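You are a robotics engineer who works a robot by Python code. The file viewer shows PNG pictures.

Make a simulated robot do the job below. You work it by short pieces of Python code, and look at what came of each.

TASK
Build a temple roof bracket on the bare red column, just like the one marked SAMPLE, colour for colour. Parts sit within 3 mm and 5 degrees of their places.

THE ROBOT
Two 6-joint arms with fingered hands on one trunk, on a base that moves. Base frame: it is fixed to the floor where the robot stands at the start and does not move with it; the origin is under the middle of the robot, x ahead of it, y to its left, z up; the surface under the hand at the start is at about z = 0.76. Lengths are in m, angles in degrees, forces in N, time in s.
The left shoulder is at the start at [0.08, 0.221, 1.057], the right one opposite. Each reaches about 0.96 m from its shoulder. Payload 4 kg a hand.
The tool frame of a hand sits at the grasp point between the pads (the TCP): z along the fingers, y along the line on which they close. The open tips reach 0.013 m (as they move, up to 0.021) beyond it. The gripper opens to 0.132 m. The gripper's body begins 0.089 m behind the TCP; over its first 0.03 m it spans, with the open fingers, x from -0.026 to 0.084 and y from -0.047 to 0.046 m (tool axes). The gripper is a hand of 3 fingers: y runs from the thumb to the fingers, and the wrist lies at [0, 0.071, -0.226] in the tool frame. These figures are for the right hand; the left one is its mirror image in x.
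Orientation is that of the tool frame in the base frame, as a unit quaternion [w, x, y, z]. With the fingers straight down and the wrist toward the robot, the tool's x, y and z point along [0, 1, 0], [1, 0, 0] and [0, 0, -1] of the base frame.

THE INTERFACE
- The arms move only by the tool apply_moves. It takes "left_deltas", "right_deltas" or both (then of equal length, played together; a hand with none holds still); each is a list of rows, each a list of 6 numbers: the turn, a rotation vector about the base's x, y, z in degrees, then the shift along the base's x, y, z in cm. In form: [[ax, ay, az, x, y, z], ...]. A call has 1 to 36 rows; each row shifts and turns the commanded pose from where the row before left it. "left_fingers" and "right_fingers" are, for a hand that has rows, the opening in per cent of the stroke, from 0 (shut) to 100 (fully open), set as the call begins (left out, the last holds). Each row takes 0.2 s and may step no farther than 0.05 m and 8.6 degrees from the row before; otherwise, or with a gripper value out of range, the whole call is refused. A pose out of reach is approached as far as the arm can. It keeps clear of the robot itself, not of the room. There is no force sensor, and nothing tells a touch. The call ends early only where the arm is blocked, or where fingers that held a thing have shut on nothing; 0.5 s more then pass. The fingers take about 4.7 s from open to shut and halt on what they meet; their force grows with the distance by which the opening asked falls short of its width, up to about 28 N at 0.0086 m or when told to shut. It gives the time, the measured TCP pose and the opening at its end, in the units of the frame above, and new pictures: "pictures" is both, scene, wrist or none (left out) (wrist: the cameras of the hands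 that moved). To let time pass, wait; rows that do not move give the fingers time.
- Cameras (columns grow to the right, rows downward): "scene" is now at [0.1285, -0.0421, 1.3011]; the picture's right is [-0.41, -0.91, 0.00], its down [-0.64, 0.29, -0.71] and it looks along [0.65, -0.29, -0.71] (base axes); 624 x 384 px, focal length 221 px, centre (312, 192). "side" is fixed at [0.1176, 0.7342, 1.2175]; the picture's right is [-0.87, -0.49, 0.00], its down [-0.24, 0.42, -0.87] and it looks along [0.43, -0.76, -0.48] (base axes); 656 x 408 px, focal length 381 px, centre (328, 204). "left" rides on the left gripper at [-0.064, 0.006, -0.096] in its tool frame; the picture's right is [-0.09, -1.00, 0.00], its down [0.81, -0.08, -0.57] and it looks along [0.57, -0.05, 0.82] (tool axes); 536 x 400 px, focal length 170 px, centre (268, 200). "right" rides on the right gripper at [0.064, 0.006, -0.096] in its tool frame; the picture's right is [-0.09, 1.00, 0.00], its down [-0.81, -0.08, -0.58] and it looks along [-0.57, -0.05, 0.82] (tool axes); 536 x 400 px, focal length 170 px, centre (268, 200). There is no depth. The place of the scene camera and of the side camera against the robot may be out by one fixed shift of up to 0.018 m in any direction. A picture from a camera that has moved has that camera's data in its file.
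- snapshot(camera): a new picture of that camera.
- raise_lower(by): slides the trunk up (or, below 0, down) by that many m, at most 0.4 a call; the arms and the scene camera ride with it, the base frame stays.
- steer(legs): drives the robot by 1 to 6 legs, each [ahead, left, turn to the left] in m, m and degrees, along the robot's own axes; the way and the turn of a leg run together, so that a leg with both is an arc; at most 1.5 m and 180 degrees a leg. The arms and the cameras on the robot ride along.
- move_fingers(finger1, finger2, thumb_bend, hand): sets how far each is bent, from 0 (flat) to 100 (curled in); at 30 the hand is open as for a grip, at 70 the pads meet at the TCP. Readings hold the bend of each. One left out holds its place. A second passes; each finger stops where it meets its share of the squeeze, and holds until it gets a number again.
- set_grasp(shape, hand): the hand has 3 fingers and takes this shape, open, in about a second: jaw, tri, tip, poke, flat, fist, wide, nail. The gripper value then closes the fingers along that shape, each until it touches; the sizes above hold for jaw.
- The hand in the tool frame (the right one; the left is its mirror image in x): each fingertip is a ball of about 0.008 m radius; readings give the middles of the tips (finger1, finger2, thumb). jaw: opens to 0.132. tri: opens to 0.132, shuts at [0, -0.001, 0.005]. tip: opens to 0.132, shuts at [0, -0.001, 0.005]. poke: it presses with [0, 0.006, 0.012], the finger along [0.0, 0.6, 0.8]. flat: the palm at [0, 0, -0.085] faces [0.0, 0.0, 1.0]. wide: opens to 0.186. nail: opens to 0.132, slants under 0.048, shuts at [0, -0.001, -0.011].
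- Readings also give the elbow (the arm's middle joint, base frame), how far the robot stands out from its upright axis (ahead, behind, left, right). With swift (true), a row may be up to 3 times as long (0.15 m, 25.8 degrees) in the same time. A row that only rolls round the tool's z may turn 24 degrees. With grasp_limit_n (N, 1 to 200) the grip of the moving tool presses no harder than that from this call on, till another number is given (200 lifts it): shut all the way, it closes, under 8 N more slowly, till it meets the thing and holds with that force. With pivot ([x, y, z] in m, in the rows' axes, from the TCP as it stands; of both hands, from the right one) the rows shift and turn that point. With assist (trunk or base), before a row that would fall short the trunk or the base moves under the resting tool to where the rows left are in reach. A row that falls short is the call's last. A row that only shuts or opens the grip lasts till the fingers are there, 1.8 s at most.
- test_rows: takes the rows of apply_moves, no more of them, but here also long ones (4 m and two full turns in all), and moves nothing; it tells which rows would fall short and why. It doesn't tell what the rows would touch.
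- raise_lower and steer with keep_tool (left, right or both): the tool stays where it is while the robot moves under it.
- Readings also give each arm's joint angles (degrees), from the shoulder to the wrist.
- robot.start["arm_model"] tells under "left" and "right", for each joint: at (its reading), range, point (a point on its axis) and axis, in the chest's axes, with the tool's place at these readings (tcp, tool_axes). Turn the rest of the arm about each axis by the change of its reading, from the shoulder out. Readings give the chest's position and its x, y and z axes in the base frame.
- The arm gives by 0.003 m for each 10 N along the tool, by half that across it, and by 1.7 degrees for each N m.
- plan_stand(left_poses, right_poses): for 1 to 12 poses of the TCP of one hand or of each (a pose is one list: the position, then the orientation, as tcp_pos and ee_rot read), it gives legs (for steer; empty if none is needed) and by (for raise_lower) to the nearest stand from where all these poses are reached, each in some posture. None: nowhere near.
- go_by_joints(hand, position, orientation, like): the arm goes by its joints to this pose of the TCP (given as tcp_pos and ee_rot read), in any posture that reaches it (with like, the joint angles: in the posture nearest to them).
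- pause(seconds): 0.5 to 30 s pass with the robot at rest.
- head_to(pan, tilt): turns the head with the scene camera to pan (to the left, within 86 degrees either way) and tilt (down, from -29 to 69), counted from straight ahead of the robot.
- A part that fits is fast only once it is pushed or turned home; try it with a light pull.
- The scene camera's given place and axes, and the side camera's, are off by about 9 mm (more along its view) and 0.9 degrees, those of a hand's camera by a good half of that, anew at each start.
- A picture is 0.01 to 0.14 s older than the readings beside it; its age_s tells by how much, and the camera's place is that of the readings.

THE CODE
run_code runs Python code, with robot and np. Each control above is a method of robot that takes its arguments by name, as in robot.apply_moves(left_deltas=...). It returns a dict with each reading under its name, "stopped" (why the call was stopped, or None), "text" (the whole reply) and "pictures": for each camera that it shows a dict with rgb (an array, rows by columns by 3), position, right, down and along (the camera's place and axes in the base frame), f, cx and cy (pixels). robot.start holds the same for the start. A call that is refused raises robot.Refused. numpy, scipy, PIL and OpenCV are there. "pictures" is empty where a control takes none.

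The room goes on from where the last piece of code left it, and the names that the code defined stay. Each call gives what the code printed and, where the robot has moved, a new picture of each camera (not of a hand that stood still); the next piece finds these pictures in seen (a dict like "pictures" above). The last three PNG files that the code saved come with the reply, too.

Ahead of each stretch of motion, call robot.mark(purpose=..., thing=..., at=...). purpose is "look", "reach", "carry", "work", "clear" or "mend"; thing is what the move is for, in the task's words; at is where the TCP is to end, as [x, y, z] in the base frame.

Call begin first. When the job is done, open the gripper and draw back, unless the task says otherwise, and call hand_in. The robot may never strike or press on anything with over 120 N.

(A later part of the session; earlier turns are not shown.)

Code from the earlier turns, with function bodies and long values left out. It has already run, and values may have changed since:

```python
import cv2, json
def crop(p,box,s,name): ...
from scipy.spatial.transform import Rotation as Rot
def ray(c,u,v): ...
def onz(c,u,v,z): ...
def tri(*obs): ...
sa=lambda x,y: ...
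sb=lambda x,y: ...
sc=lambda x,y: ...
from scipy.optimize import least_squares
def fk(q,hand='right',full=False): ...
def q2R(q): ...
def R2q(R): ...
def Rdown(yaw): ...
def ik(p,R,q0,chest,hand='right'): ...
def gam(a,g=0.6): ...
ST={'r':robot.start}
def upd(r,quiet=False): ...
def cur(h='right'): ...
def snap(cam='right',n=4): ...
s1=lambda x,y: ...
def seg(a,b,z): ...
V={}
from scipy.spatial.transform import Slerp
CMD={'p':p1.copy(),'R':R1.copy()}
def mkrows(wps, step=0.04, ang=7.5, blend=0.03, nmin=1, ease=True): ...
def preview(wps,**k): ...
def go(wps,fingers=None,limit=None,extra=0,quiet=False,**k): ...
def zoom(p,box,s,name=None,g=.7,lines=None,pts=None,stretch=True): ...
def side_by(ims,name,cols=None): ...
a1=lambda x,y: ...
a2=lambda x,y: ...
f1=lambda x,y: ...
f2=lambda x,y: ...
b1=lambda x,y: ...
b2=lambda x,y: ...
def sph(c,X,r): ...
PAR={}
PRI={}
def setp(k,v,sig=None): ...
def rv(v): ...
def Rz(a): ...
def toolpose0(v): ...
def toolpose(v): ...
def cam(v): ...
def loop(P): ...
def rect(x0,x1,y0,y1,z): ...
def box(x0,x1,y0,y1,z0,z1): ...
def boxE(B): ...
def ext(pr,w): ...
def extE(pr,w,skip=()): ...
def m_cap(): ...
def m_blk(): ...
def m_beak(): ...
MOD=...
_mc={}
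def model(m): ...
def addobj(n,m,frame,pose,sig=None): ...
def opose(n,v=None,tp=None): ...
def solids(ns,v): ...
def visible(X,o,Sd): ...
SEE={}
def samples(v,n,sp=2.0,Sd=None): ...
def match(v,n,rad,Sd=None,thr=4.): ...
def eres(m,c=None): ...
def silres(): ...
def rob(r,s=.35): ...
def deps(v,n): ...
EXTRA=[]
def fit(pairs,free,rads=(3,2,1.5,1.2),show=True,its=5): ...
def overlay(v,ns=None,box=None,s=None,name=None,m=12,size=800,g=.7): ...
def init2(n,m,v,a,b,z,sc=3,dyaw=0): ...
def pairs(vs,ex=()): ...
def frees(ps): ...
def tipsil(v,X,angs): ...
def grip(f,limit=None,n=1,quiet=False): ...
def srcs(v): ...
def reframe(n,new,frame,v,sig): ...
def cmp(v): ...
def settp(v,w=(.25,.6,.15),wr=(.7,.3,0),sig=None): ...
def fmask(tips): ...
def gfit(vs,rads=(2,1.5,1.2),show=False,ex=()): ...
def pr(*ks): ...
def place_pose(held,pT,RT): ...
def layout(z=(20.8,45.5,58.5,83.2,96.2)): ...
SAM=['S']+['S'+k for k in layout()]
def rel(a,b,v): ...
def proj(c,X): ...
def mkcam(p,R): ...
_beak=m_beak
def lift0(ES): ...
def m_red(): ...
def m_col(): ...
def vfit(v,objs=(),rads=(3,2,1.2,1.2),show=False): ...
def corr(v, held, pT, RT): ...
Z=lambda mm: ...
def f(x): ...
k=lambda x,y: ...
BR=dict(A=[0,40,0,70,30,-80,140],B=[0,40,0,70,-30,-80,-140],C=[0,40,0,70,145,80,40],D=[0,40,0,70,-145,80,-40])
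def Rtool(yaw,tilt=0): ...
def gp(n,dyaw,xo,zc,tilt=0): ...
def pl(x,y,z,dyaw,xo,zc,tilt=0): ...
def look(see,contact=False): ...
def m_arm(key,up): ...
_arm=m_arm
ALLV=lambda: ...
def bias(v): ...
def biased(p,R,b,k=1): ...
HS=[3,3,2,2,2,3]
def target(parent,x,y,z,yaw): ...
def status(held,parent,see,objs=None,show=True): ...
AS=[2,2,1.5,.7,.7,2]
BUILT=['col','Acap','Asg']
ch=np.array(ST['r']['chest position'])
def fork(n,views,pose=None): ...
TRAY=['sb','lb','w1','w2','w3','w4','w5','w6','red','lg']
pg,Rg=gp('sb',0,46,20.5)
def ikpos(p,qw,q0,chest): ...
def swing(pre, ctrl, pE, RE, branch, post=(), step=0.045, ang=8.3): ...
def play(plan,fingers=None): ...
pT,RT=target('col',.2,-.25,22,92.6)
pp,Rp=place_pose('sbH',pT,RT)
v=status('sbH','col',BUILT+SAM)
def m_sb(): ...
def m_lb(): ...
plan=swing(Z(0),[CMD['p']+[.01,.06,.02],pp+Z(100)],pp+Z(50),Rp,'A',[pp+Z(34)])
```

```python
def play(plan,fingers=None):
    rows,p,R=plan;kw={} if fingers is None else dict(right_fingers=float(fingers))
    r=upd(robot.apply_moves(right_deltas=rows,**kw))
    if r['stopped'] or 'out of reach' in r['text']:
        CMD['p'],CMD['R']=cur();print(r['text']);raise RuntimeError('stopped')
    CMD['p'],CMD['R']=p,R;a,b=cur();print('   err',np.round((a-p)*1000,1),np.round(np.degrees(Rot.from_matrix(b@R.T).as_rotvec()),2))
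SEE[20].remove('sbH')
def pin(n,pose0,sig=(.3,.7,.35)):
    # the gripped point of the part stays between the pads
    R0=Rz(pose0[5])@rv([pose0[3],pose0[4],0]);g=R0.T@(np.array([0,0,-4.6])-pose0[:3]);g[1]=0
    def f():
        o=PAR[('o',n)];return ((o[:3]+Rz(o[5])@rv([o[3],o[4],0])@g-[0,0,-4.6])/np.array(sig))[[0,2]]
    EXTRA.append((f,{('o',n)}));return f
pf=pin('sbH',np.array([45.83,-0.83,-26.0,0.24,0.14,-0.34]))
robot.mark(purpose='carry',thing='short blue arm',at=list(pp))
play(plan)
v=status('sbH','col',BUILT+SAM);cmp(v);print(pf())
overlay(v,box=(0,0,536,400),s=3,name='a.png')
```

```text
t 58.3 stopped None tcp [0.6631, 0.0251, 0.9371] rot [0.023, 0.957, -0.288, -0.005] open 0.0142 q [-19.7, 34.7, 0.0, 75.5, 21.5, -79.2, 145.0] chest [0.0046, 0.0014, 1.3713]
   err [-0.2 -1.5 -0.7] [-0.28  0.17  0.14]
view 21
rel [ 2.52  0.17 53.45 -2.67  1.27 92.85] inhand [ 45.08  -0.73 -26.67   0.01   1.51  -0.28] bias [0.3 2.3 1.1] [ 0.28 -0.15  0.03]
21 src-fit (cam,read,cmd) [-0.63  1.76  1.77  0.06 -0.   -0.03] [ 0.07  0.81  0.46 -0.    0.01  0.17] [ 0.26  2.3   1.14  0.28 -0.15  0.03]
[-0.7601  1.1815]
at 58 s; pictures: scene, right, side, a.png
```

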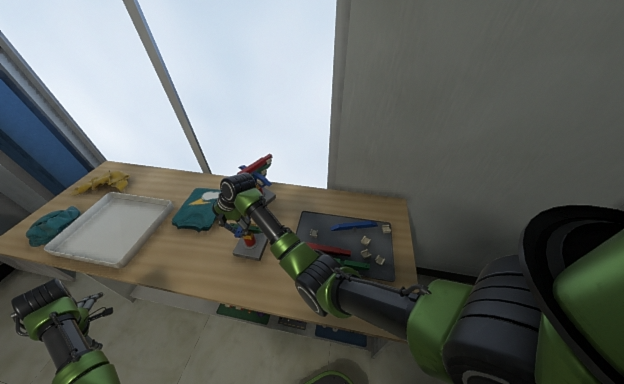

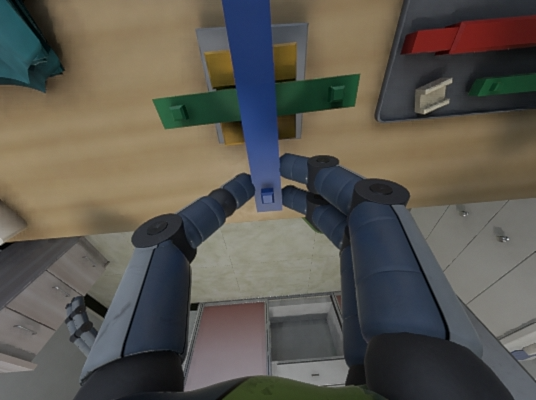

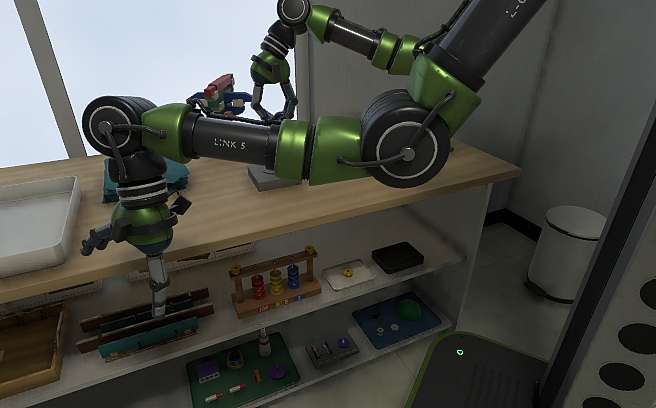

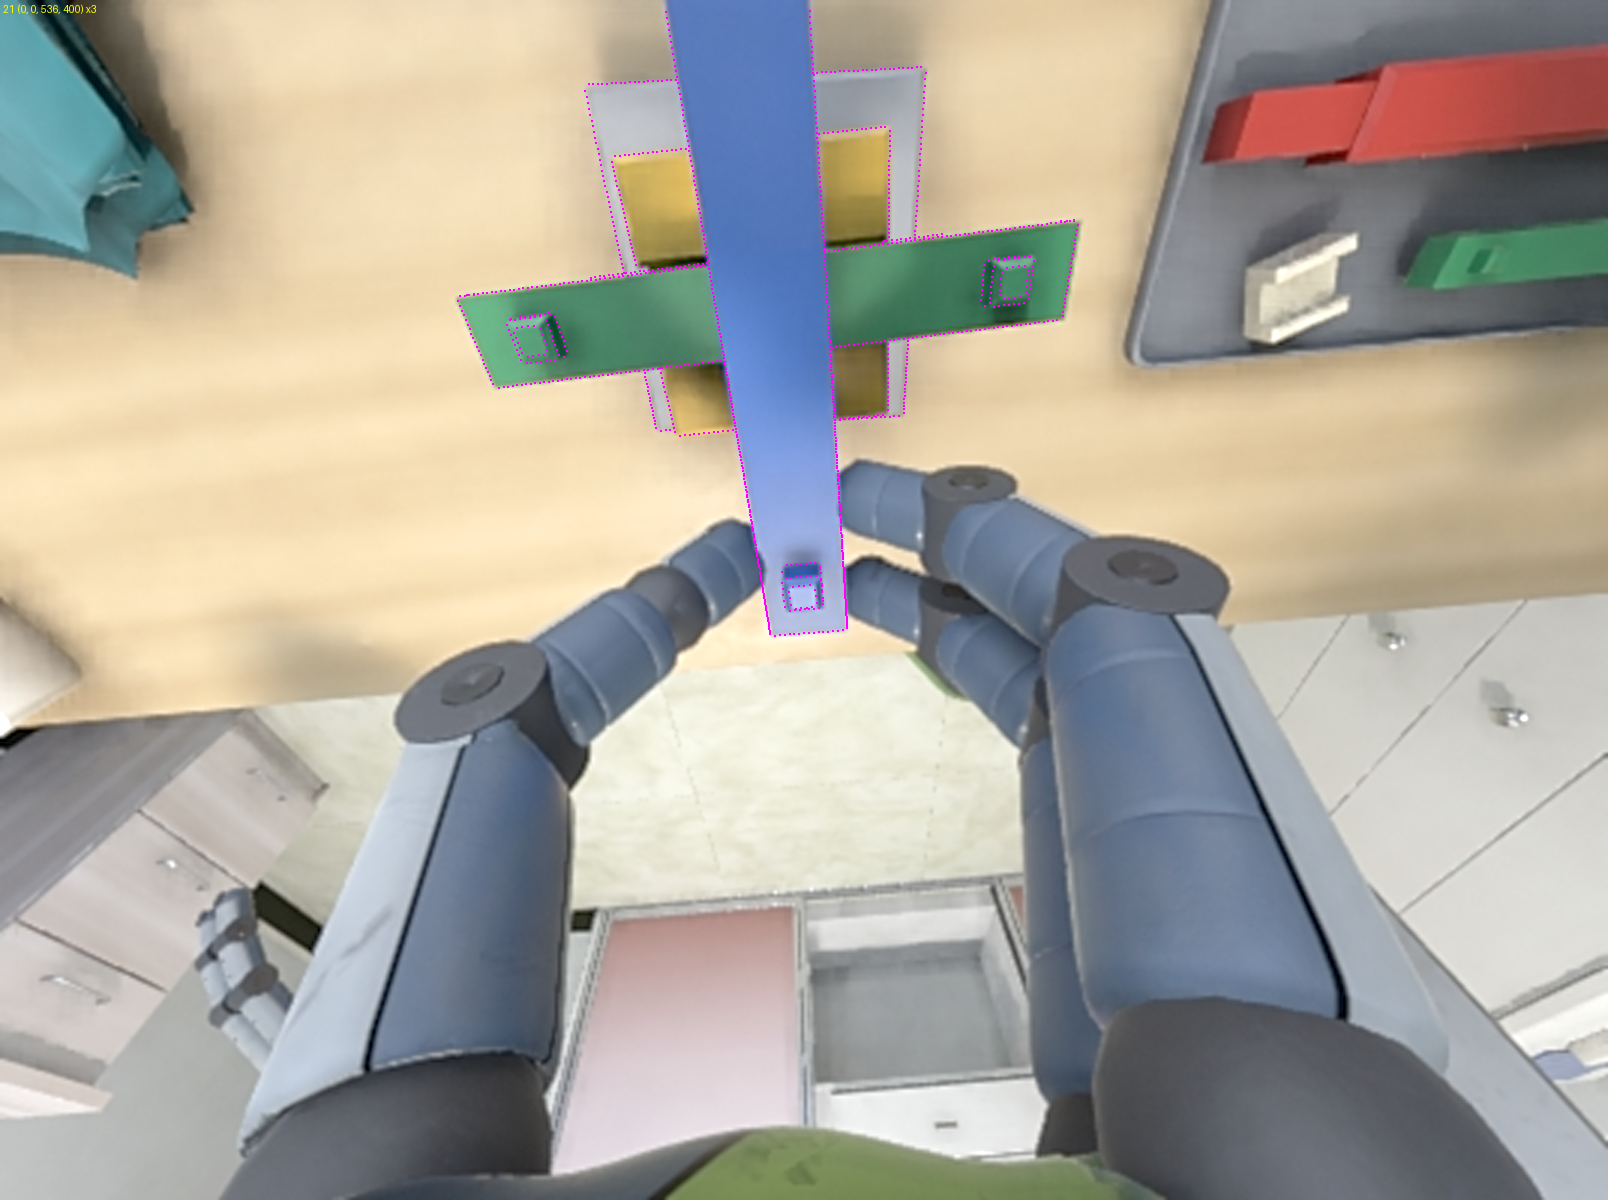

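```python
SEE[21]+=['red','w2','lg']
gfit(ALLV(),rads=(2,1.5,1.2));pr('he','tz','col','Acap','Asg','short','peg','arm','sbH','sbH_19');print(rel('sbH','col',21));
for v in (16,17,18,19,20,21): cmp(v)
fit([(21,'sbH')],[('o','sbH')],rads=(1.5,1.2))
side_by([overlay(21,['sbH'],box=(248,180,288,220),s=16),zoom(V[21],(248,180,288,220),16),overlay(19,['sbH_19'],box=(248,180,288,220),s=16),zoom(V[19],(248,180,288,220),16),zoom(V[18],(248,180,288,220),16),zoom(V[20],(248,180,288,220),16)],'a.png',3)
```

```text
he [-7.1   0.86  1.68 -0.11 -0.3   0.46]
tz [764.64]
col [ 700.65    0.01  856.45    0.      0.   -126.78]
Acap [-0.06 -0.09  0.    0.   -0.01  2.4 ]
Asg [ 0.7  -0.21 21.9  -0.09  0.12  3.14]
short [65.17 50.29]
peg [4.1  5.43 1.37 1.22]
arm [ 9.09 26.02  9.36 12.89 16.01 19.99]
sbH [ 45.15  -1.03 -26.95  -0.05   1.56  -0.23]
sbH_19 [ 45.89  -0.69 -25.57   2.96   0.15  -0.56]
[ 2.64  0.28 53.65 -2.68  1.35 92.85]
16 src-fit (cam,read,cmd) [0.74 0.28 1.09 0.03 0.02 0.02] [ 0.58  0.16 -0.14 -0.02 -0.16  0.01] [ 1.05  0.3   0.15  0.1  -0.2  -0.05]
17 src-fit (cam,read,cmd) [ 0.39 -0.1  -0.24 -0.01 -0.01 -0.04] [-0.03 -0.33 -0.1   0.05 -0.05  0.02] [-1.02  0.4  -0.61 -0.   -0.2  -0.32]
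18 src-fit (cam,read,cmd) [ 0.22 -0.19  0.56 -0.05  0.02  0.03] [ 0.77  0.67 -0.19 -0.01 -0.03  0.01] [-0.74  0.29 -1.07 -0.01 -0.28 -0.35]
19 src-fit (cam,read,cmd) [ 0.23 -0.2   0.72 -0.03  0.03  0.02] [ 0.82  0.64 -0.06  0.03 -0.09  0.01] [-0.69  0.25 -0.64 -0.02 -0.25 -0.35]
20 src-fit (cam,read,cmd) [-0.6  -0.08  0.12 -0.02  0.02 -0.08] [-0.64  0.35  0.31  0.09  0.01  0.12] [ 36.55 194.54 -41.1  -33.13  56.35  45.75]
21 src-fit (cam,read,cmd) [-0.49  1.37  1.58  0.    0.01 -0.04] [ 0.21  0.42  0.27 -0.06  0.02  0.16] [ 0.4   1.91  0.96  0.21 -0.14  0.02]
('o', 'sbH') [ 45.15  -1.03 -26.96  -0.05   1.56  -0.23] +- [0.16 0.38 0.22 0.84 0.29 0.05]
21/sbH:324,0.19
at 58 s; pictures: a.png
```

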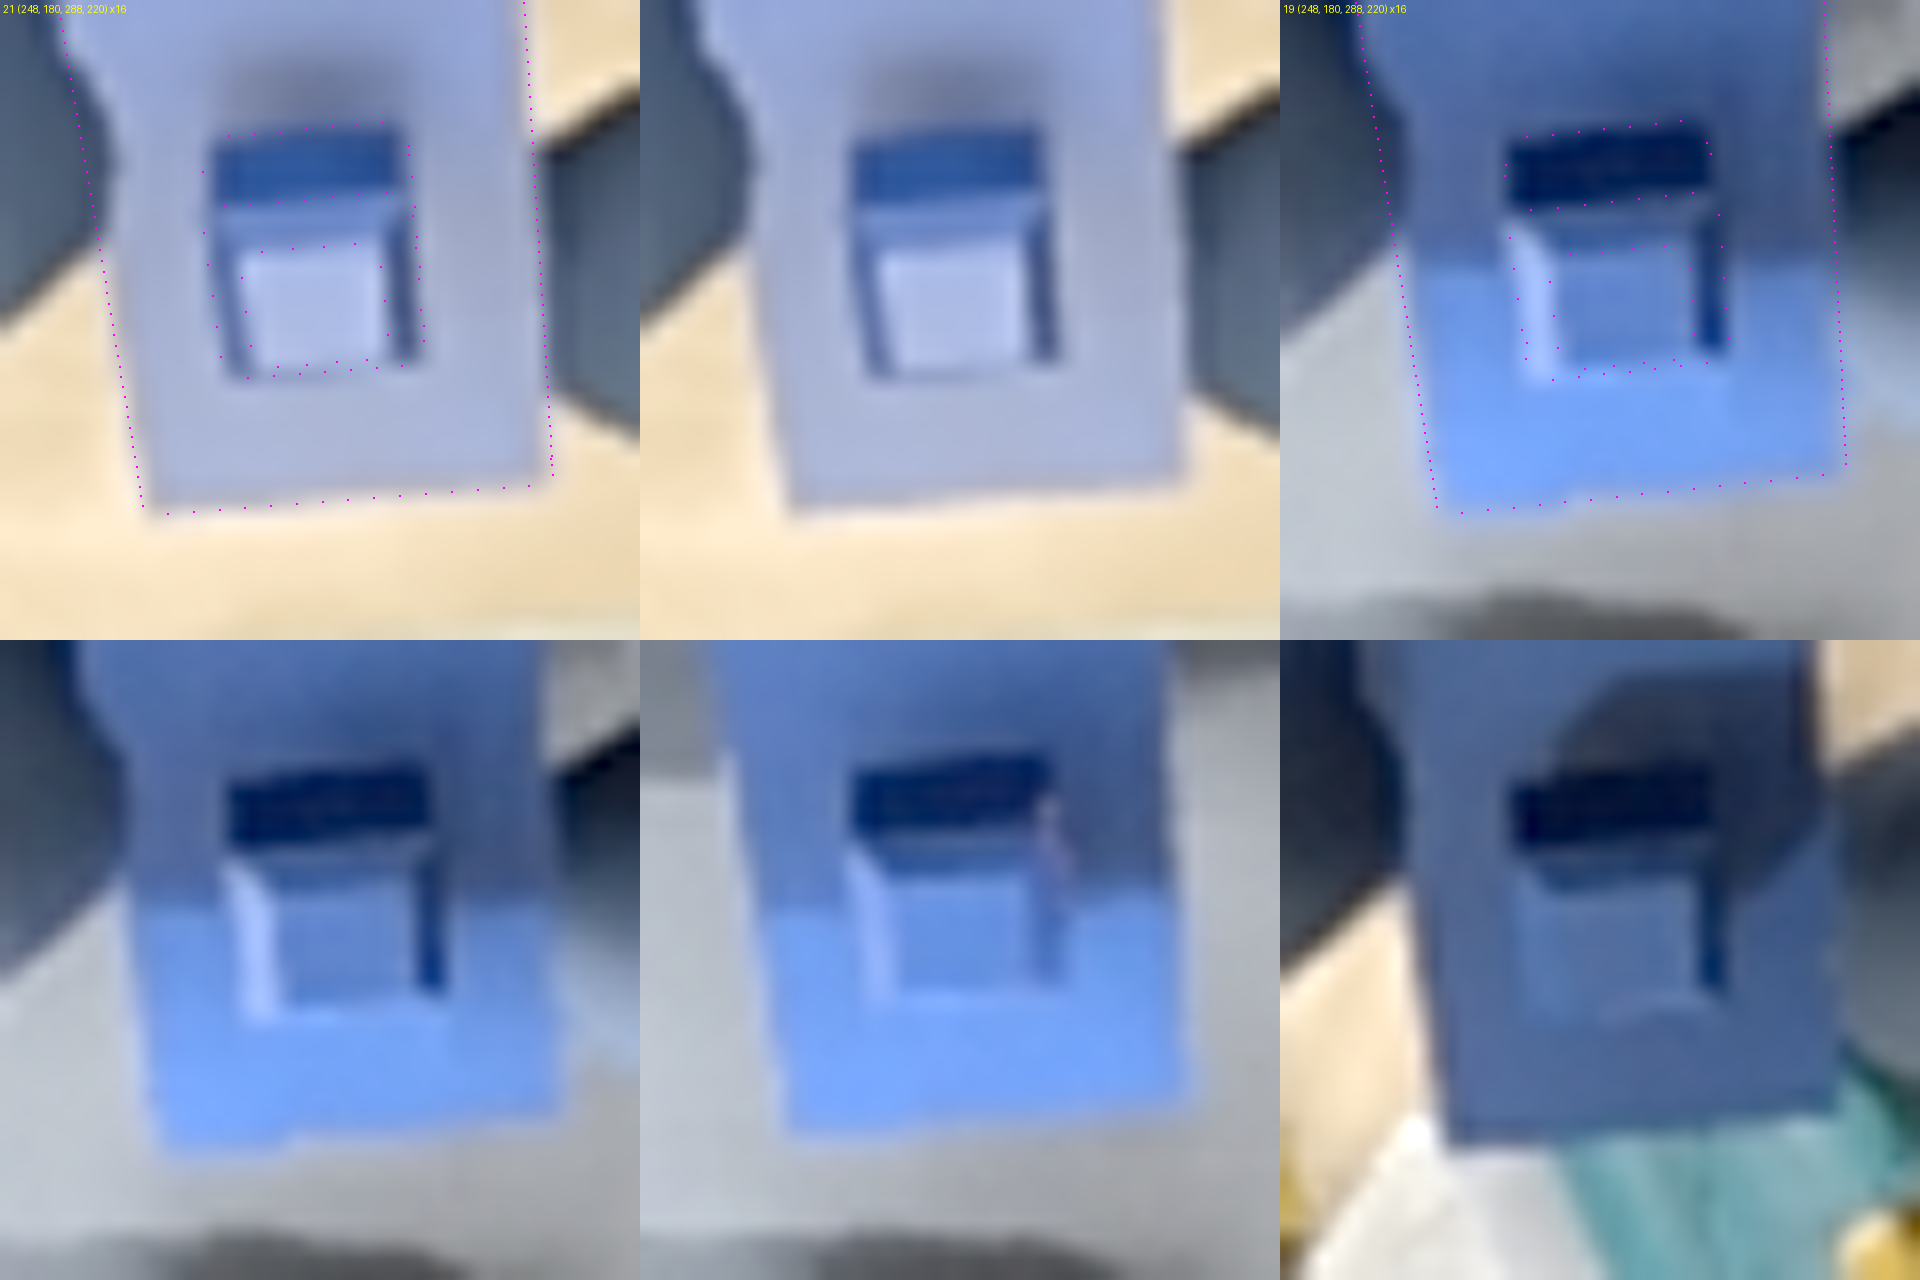

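```python
pT,RT=target('col',.3,-.2,22,92.6);pp,Rp=corr(21,'sbH',pT,RT)
robot.mark(purpose='carry',thing='short blue arm',at=list(pp))
go([(pp+Z(27.5)-.3*bias(21)[0],Rp)],step=.004,ang=1.5,blend=0,ease=False)
LM=['red','w2','lg']
v=status('sbH','col',BUILT+LM)
```

```text
t 59.5 stopped None tcp [0.664, 0.026, 0.9297] rot [0.003, 0.957, -0.291, 0.012] open 0.0142 q [-19.6, 32.5, 0.0, 77.6, 22.3, -76.4, 144.0] chest [0.0046, 0.0016, 1.3712]
   err mm [ 0.9 -1.7 -2.6] deg [-0.11  0.26  0.1 ]
view 22
rel [-0.14  0.39 48.6   0.07 -0.04 92.81] inhand [ 45.18  -1.04 -26.89   0.02   1.52  -0.28] bias [-0.3  1.5  1.6] [ 0.22 -0.16 -0.23]
at 59 s; pictures: scene, right, side
```

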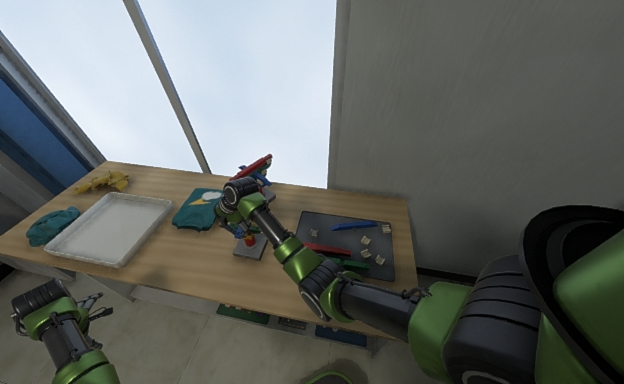

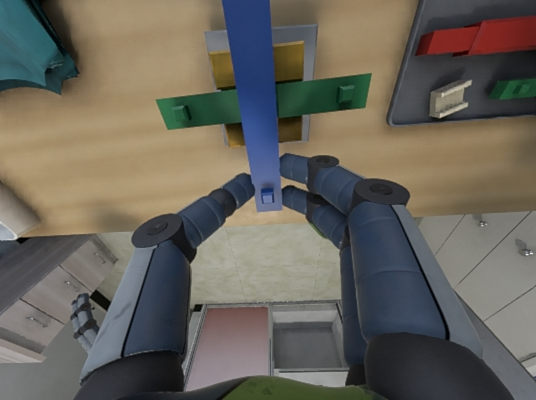

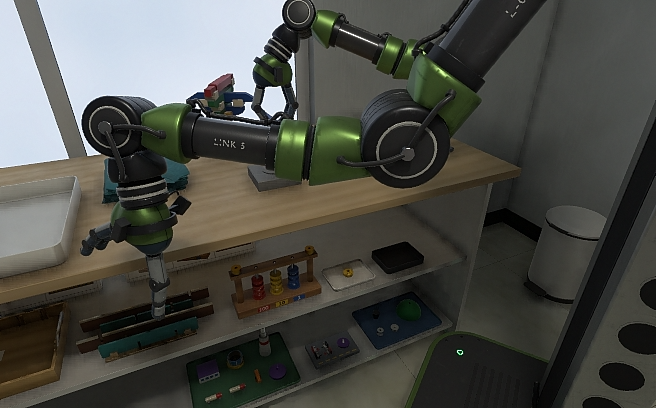

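```python
pp,Rp=corr(22,'sbH',pT,RT)
go([(pp+Z(24),Rp),(pp+Z(7),Rp)],step=.004,ang=1.5,blend=0,ease=False)
def forkall(names):
    for n in names:
        vs=[v for v in ALLV() if n in SEE[v]]
        if vs: fork(n,vs)
        PRI[('o',n)]=(PAR[('o',n)].copy(),PRI[('o',n)][1])
forkall(['Acap','Asg'])
for k in (21,22): SEE[k].remove('sbH');V[k]['mask']=V[k]['mask'].copy();cv2.fillPoly(V[k]['mask'].view(np.uint8),[np.array([(219,0),(273,0),(285,213),(254,214)])],1)
v=status('sbH','col',BUILT+LM,['Acap','Asg']);pr('Acap','Asg')
```

```text
t 60.9 stopped None tcp [0.6629, 0.0275, 0.9109] rot [0.005, 0.956, -0.294, 0.013] open 0.0142 q [-19.8, 31.9, 0.0, 75.4, 22.1, -73.6, 143.5] chest [0.0047, 0.0016, 1.3712]
   err mm [ 0.4 -0.3 -1.9] deg [-0.32  0.14 -0.06]
view 23
rel [-0.54 -0.49 29.78  0.4  -0.71 92.23] inhand [ 45.51  -1.05 -26.25   0.44   0.84  -0.35] bias [-0.5  0.2  1.5] [ 0.24 -0.15  0.08]
Acap [-0.11 -0.05 -0.02 -0.   -0.01  2.36]
Asg [-0.13 -0.48 22.17  0.34  0.    2.29]
at 61 s; pictures: scene, right, side
```

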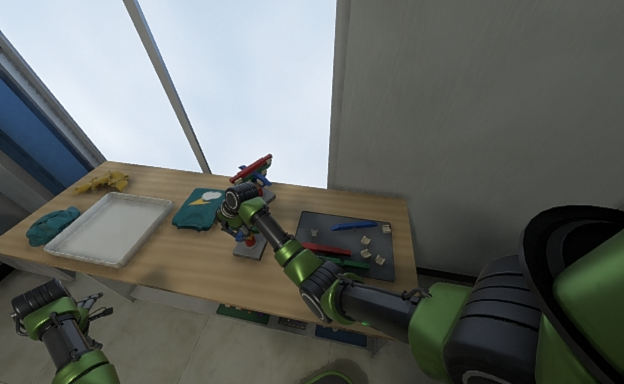

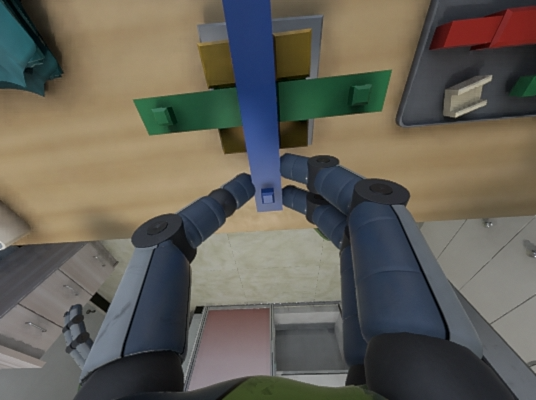

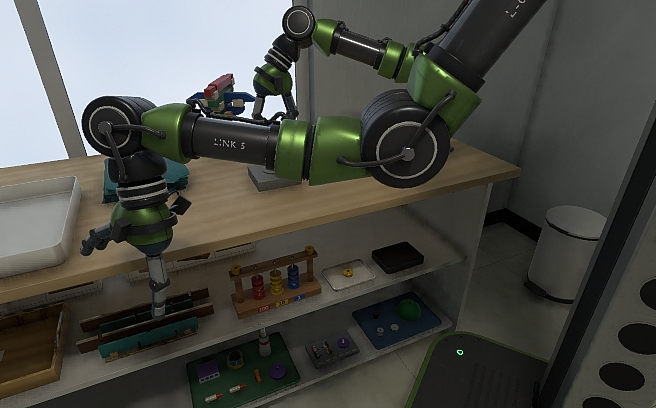

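```python
pa,Ra=corr(23,'sbH',*target('col',-.1,-.3,22,92.3));pb,Rb=corr(23,'sbH',*target('col',0,-.2,22,89.3))
robot.mark(purpose='carry',thing='short blue arm',at=list(pb))
go([(pa+Z(4),Ra),(pb+Z(1.5),Rb)],step=.003,ang=1.0,blend=0,ease=False)
def settle(v):
    # keep only fixed landmarks of a view for later joint fits
    STAT.discard(v)
GV=[v for v in ALLV() if v<=22]
v=status('sbH','col',BUILT+LM,['Acap','Asg']);pr('Acap','Asg')
for n in('Acap','Asg'): PAR[('o',n)][5]=.3;PRI[('o',n)][0][5]=.3
vfit(v,['sbH','Acap','Asg']);print(rel('sbH','col',v));pr('sbH','Acap','Asg')
overlay(v,BUILT+['sbH'],box=(120,0,410,230),s=5,name='a.png')
```

```text
t 62.8 stopped None tcp [0.6645, 0.0289, 0.9054] rot [0.006, 0.948, -0.317, 0.006] open 0.0142 q [-19.9, 32.1, 0.0, 74.0, 20.8, -72.1, 146.2] chest [0.0047, 0.0017, 1.3712]
   err mm [ 0.3 -0.2 -1.7] deg [-0.25  0.12  0.08]
view 24
rel [ 0.04  0.13 22.61 -0.02  0.12 90.08] inhand [ 45.42  -0.52 -26.41   0.43   0.99   0.34] bias [-0.4  1.   2.3] [ 0.26 -0.12 -0.02]
Acap [-0.11  0.07 -0.03  0.   -0.01  0.99]
Asg [-0.23 -0.24 22.1  -0.1   0.1   0.99]
[ 0.04  0.13 22.61 -0.02  0.11 90.08]
sbH [ 45.42  -0.52 -26.41   0.42   0.99   0.35]
Acap [-0.11  0.07 -0.03  0.   -0.01  0.99]
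Asg [-0.23 -0.24 22.1  -0.1   0.1   0.99]
at 63 s; pictures: scene, right, side, a.png
```

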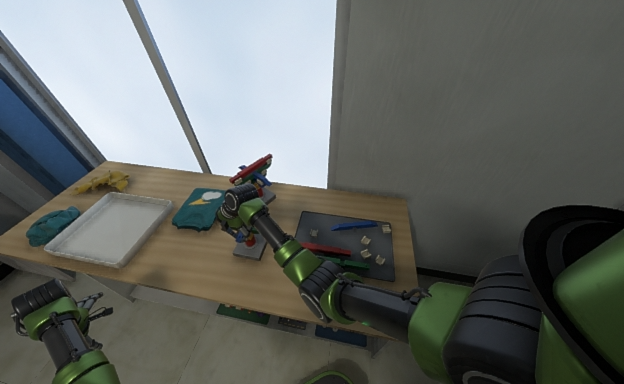

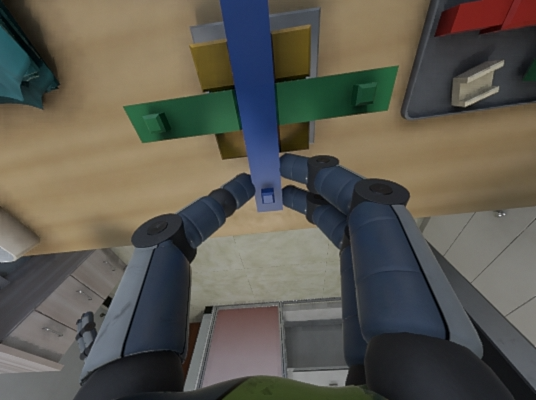

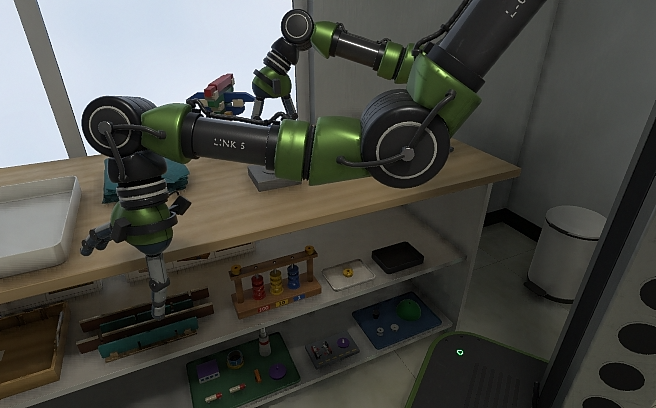

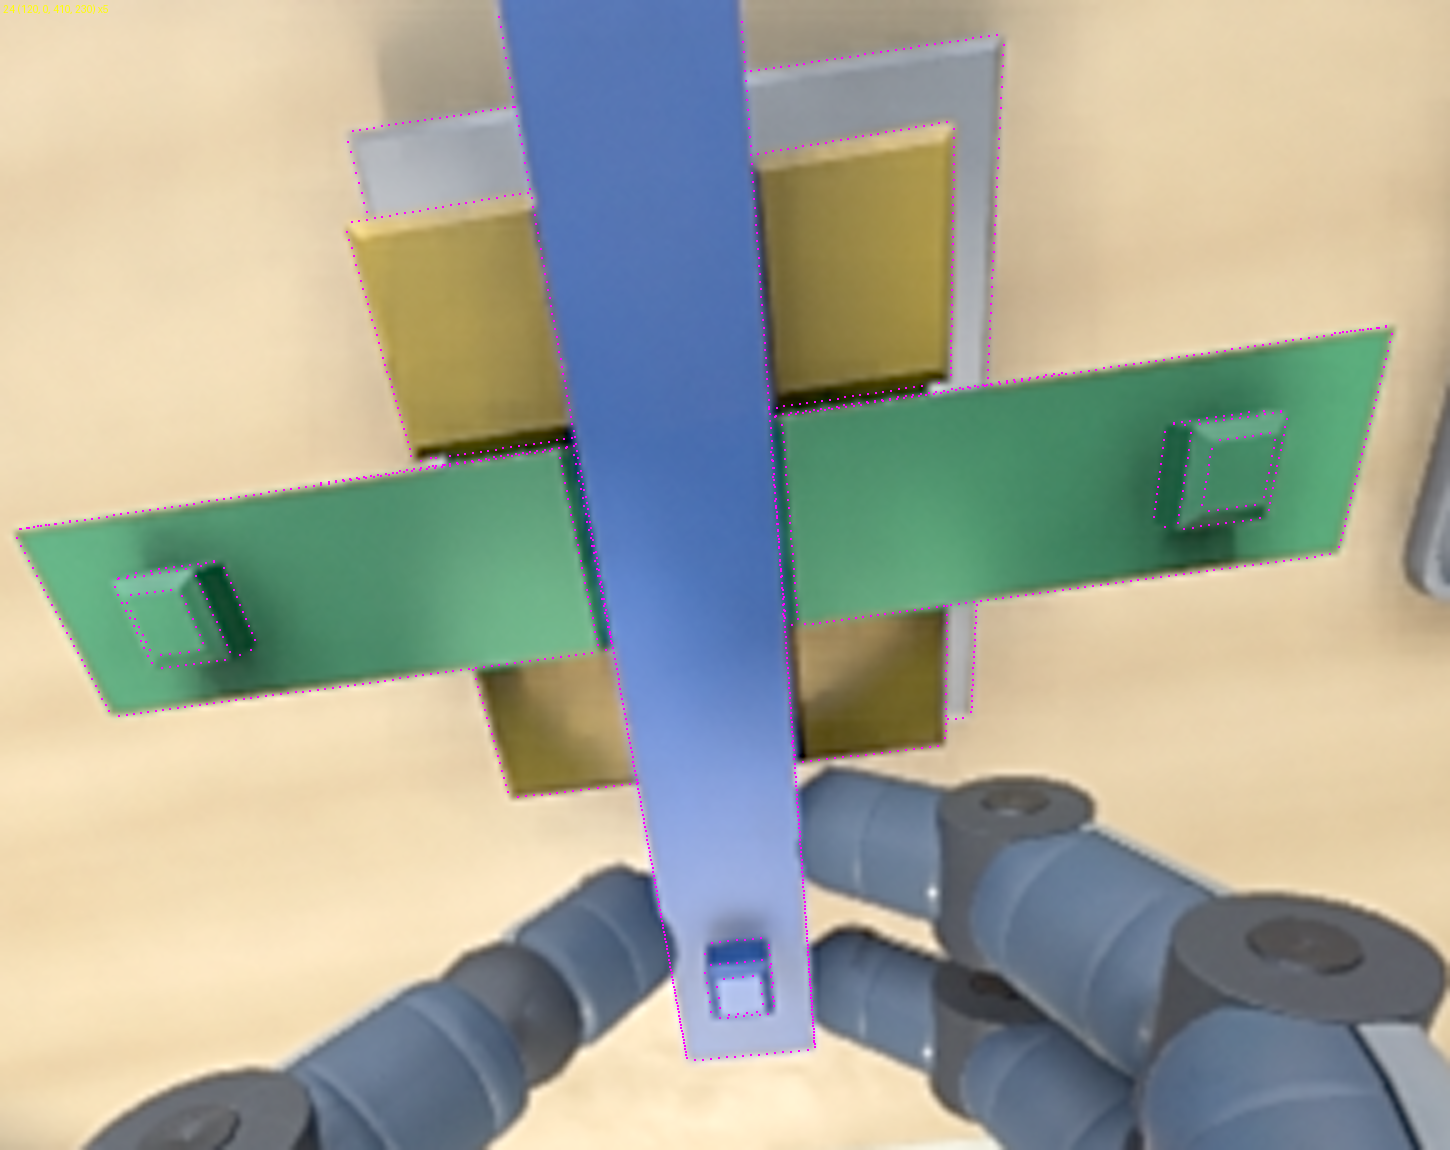

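```python
pb,Rb=corr(24,'sbH',*target('col',0,0,22,89.3))
go([(pb,Rb)],step=.003,ang=.5,blend=0,ease=False)
robot.mark(purpose='clear',thing='short blue arm',at=list(CMD['p']+Z(35)))
grip(0,2)
v=status('sbH','col',BUILT+LM,['Acap','Asg']);pr('Acap','Asg')
```

```text
t 63.7 stopped None tcp [0.6644, 0.0288, 0.9054] rot [0.007, 0.946, -0.323, 0.004] open 0.0142 q [-20.0, 32.1, 0.0, 74.0, 20.3, -71.9, 147.1] chest [0.0047, 0.0016, 1.3712]
   err mm [-0.  -0.9 -0.9] deg [-0.23  0.48  0.13]
t 64.6 stopped None tcp [0.6642, 0.0292, 0.9055] rot [0.007, 0.946, -0.324, 0.004] open 0.0129 q [-20.1, 32.1, 0.0, 74.0, 20.2, -71.9, 147.2] chest [0.0046, 0.0016, 1.3712]
   tips [[0.0119, 0.0161, 0.0045], [-0.012, 0.0158, 0.0053], [0.0007, -0.0153, 0.0052]] [65.0, 65.0, 67.0]
view 25
rel [ 0.71  0.1  22.78 -0.37 -0.23 89.09] inhand [ 45.74  -0.43 -26.42   0.18   0.54   0.13] bias [0.1 1.5 1.3] [ 0.23 -0.37 -0.02]
Acap [ 0.33  0.35  0.08 -0.   -0.   -0.61]
Asg [ 0.43  0.18 22.24 -0.06  0.06 -0.83]
at 65 s; pictures: scene, side
```

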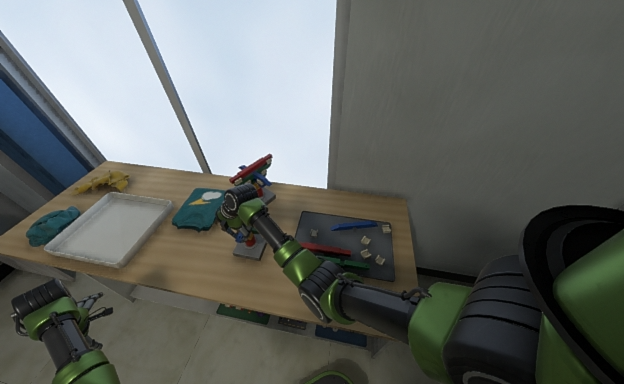

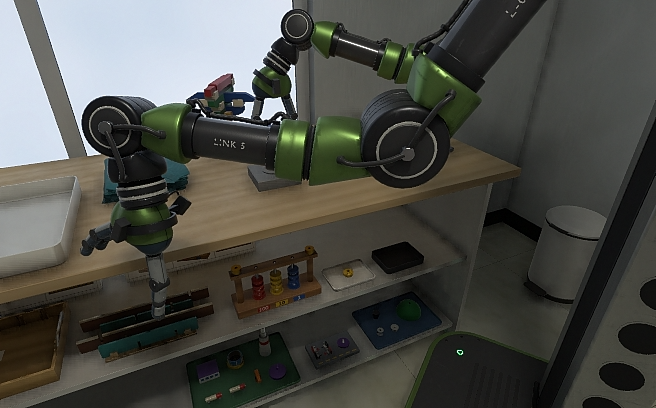

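```python
grip(33)
addobj('Asb','sb','col',[.7,.1,22,0,0,89.1],AS);BUILT.append('Asb')
v=look(BUILT+LM);vfit(v,BUILT[1:]);pr(*BUILT[1:]);print(bias(v))
overlay(v,BUILT,box=(120,0,410,230),s=5,name='a.png')
```

```text
t 65.9 stopped None tcp [0.6642, 0.0291, 0.9054] rot [0.007, 0.946, -0.324, 0.004] open 0.0437 q [-20.1, 32.1, 0.0, 74.0, 20.2, -71.9, 147.2] chest [0.0046, 0.0016, 1.3712]
   tips [[0.0122, 0.0288, 0.0059], [-0.0117, 0.0296, 0.0065], [-0.0005, -0.0316, 0.004]] [57.0, 57.0, 56.0]
view 26
Acap [ 0.31  0.37  0.14 -0.01 -0.01 -0.67]
Asg [ 0.46  0.23 22.18 -0.04  0.14 -0.85]
Asb [ 0.68 -0.17 22.19 -0.   -0.27 89.04]
(array([0.0001, 0.0016, 0.0014]), array([ 0.0043, -0.0064, -0.0001]))
at 66 s; pictures: scene, right, side, a.png
```

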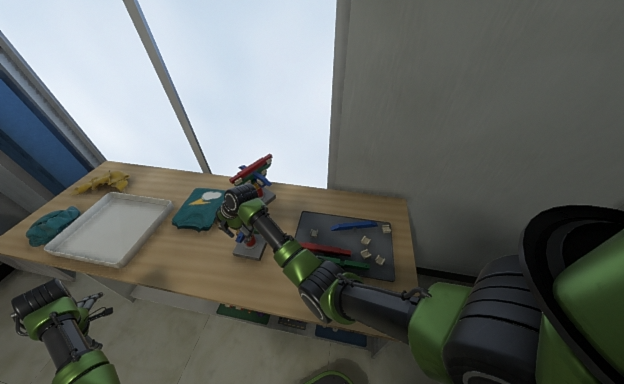

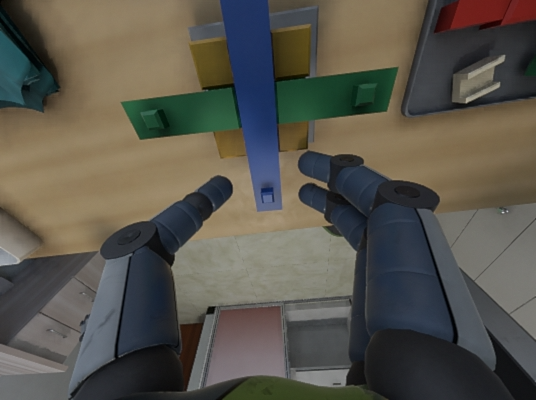

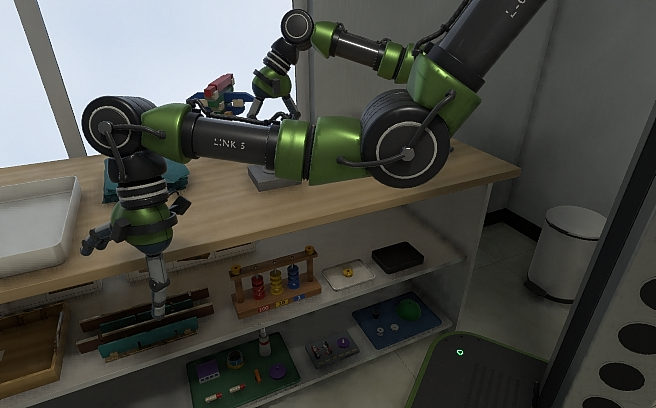

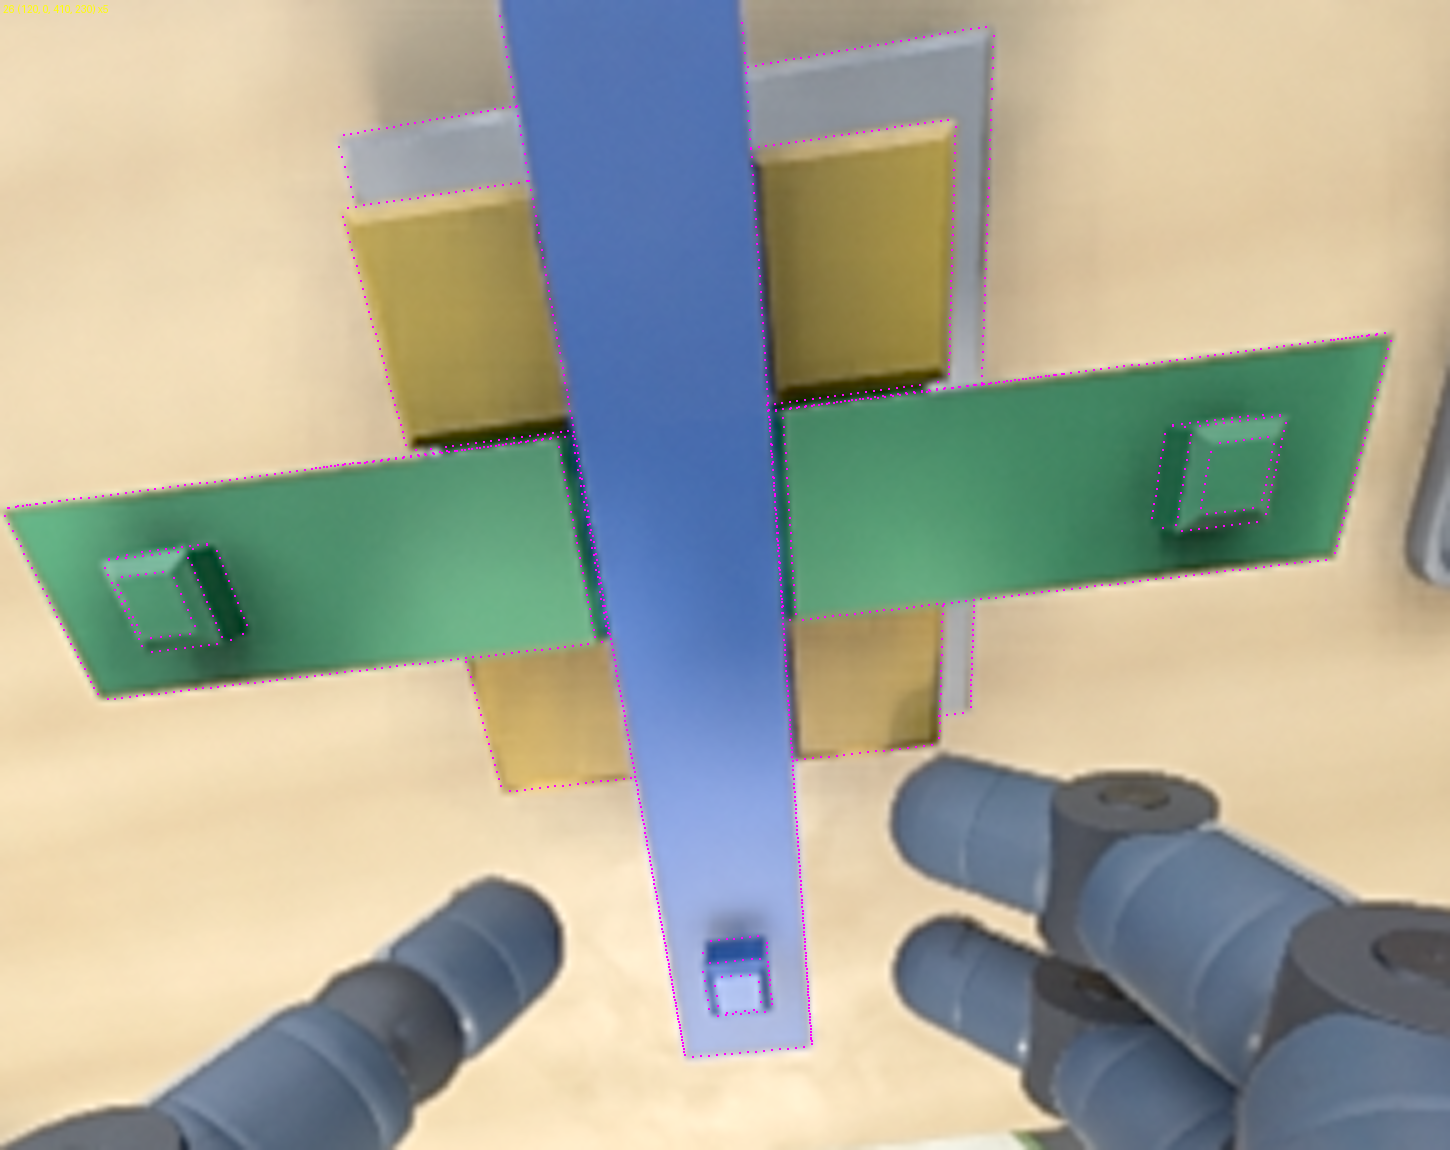

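```python
BIAS=[np.array([0,1.2,1.4])/1000,np.radians([.22,-.18,-.03])]
def clearance(p,R,opening,names,v=None):
    out={}
    pts=[]
    for x,s in((.012,1),(-.012,1),(0,-1)):
        t=np.array([x,s*(opening/2+.008),.005]);k=np.array([x,s*(.030+.28*abs(t[1])),-.05]);j=t+[0,s*.011,-.012]
        pts+=[(t,.008),((t+j)/2,.0085),(j,.009),(j+(k-j)*.3,.0095),(j+(k-j)*.6,.01)]
    X=np.array([p+R@a for a,_ in pts]);r=np.array([b for _,b in pts])
    for n in names:
        d=min(((X@eq[:,:3].T+eq[:,3]).max(1)-r).min() for eq in solids([n],v))
        if d<.02: out[n]=round(d*1000,1)
    return out
for n,dy in(('w3',180),('w5',0),('w6',180),('w1',0),('w4',0),('w2',180)):
    pg,Rg=gp(n,dy,0,14);print(n,clearance(pg,Rg,.044,TRAY),ik(pg,Rg,BR['C' if n in('w1','w2') else 'A'],ch))
pg,Rg=gp('w3',180,0,14)
robot.mark(purpose='reach',thing='small white block 1',at=list(pg))
go([(CMD['p']+Z(45),None),(pg+Z(130)+[.03,.1,0],Rg),biased(pg+Z(30),Rg,BIAS)],step=.048,blend=.05)
v=look(TRAY);vfit(v,['w3']);pr('w3');print(bias(v));GV.append(v)
overlay(v,box=(100,0,436,300),s=4,name='a.png')
```

```text
w3 {'w3': np.float64(6.9), 'w4': np.float64(17.3)} (array([ 35.5929,  10.9555,   0.    ,  84.7681,  36.128 , -78.5735, 113.7699]), np.float64(5.937062048179245e-13))
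w5 {'w4': np.float64(-5.1), 'w5': np.float64(6.9)} (array([ 44.3252,  -1.0804,   0.    ,  99.3049,  37.6257, -84.887 , 109.4713]), np.float64(5.320702290744154e-13))
w6 {'w6': np.float64(6.9)} (array([ 40.5748,  18.0089,   0.    ,  75.0364,  15.9902, -56.1783, 154.4442]), np.float64(3.4678782416438283e-13))
w1 {'w1': np.float64(6.9)} (array([ -1.1104,  40.7027,   0.    ,  37.6958, 148.6847, 103.8243, 127.6133]), np.float64(3.5929634164626756e-13))
w4 {'w3': np.float64(14.1), 'w4': np.float64(6.9), 'w5': np.float64(-4.4), 'lg': np.float64(-3.9)} (array([ 32.3301,  -3.1304,   0.    , 101.4739,  22.3146, -64.9886, 144.0482]), np.float64(2.6099587409520263e-13))
w2 {'w2': np.float64(6.9), 'red': np.float64(-0.7), 'lg': np.float64(17.3)} (array([ -8.5724,   3.1244,   0.    ,  94.4548, 163.5269,  61.0611,  25.9294]), np.float64(1.849835927519497e-13))
t 70.0 stopped None tcp [0.5127, -0.4486, 0.8132] rot [-0.002, 0.861, -0.509, 0.0] open 0.044 q [35.5, 11.1, 0.0, 89.9, 35.9, -82.7, 116.9] chest [0.0035, -0.0002, 1.3711]
   err mm [ 0.1 -1.  -1.4] deg [-0.02  0.06  0.06]
view 27
w3 [ 512.43 -448.71   -0.      0.     -0.    118.79]
(array([-0.0002,  0.0015,  0.0018]), array([ 0.0025, -0.003 , -0.0012]))
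at 70 s; pictures: scene, right, side, a.png
```

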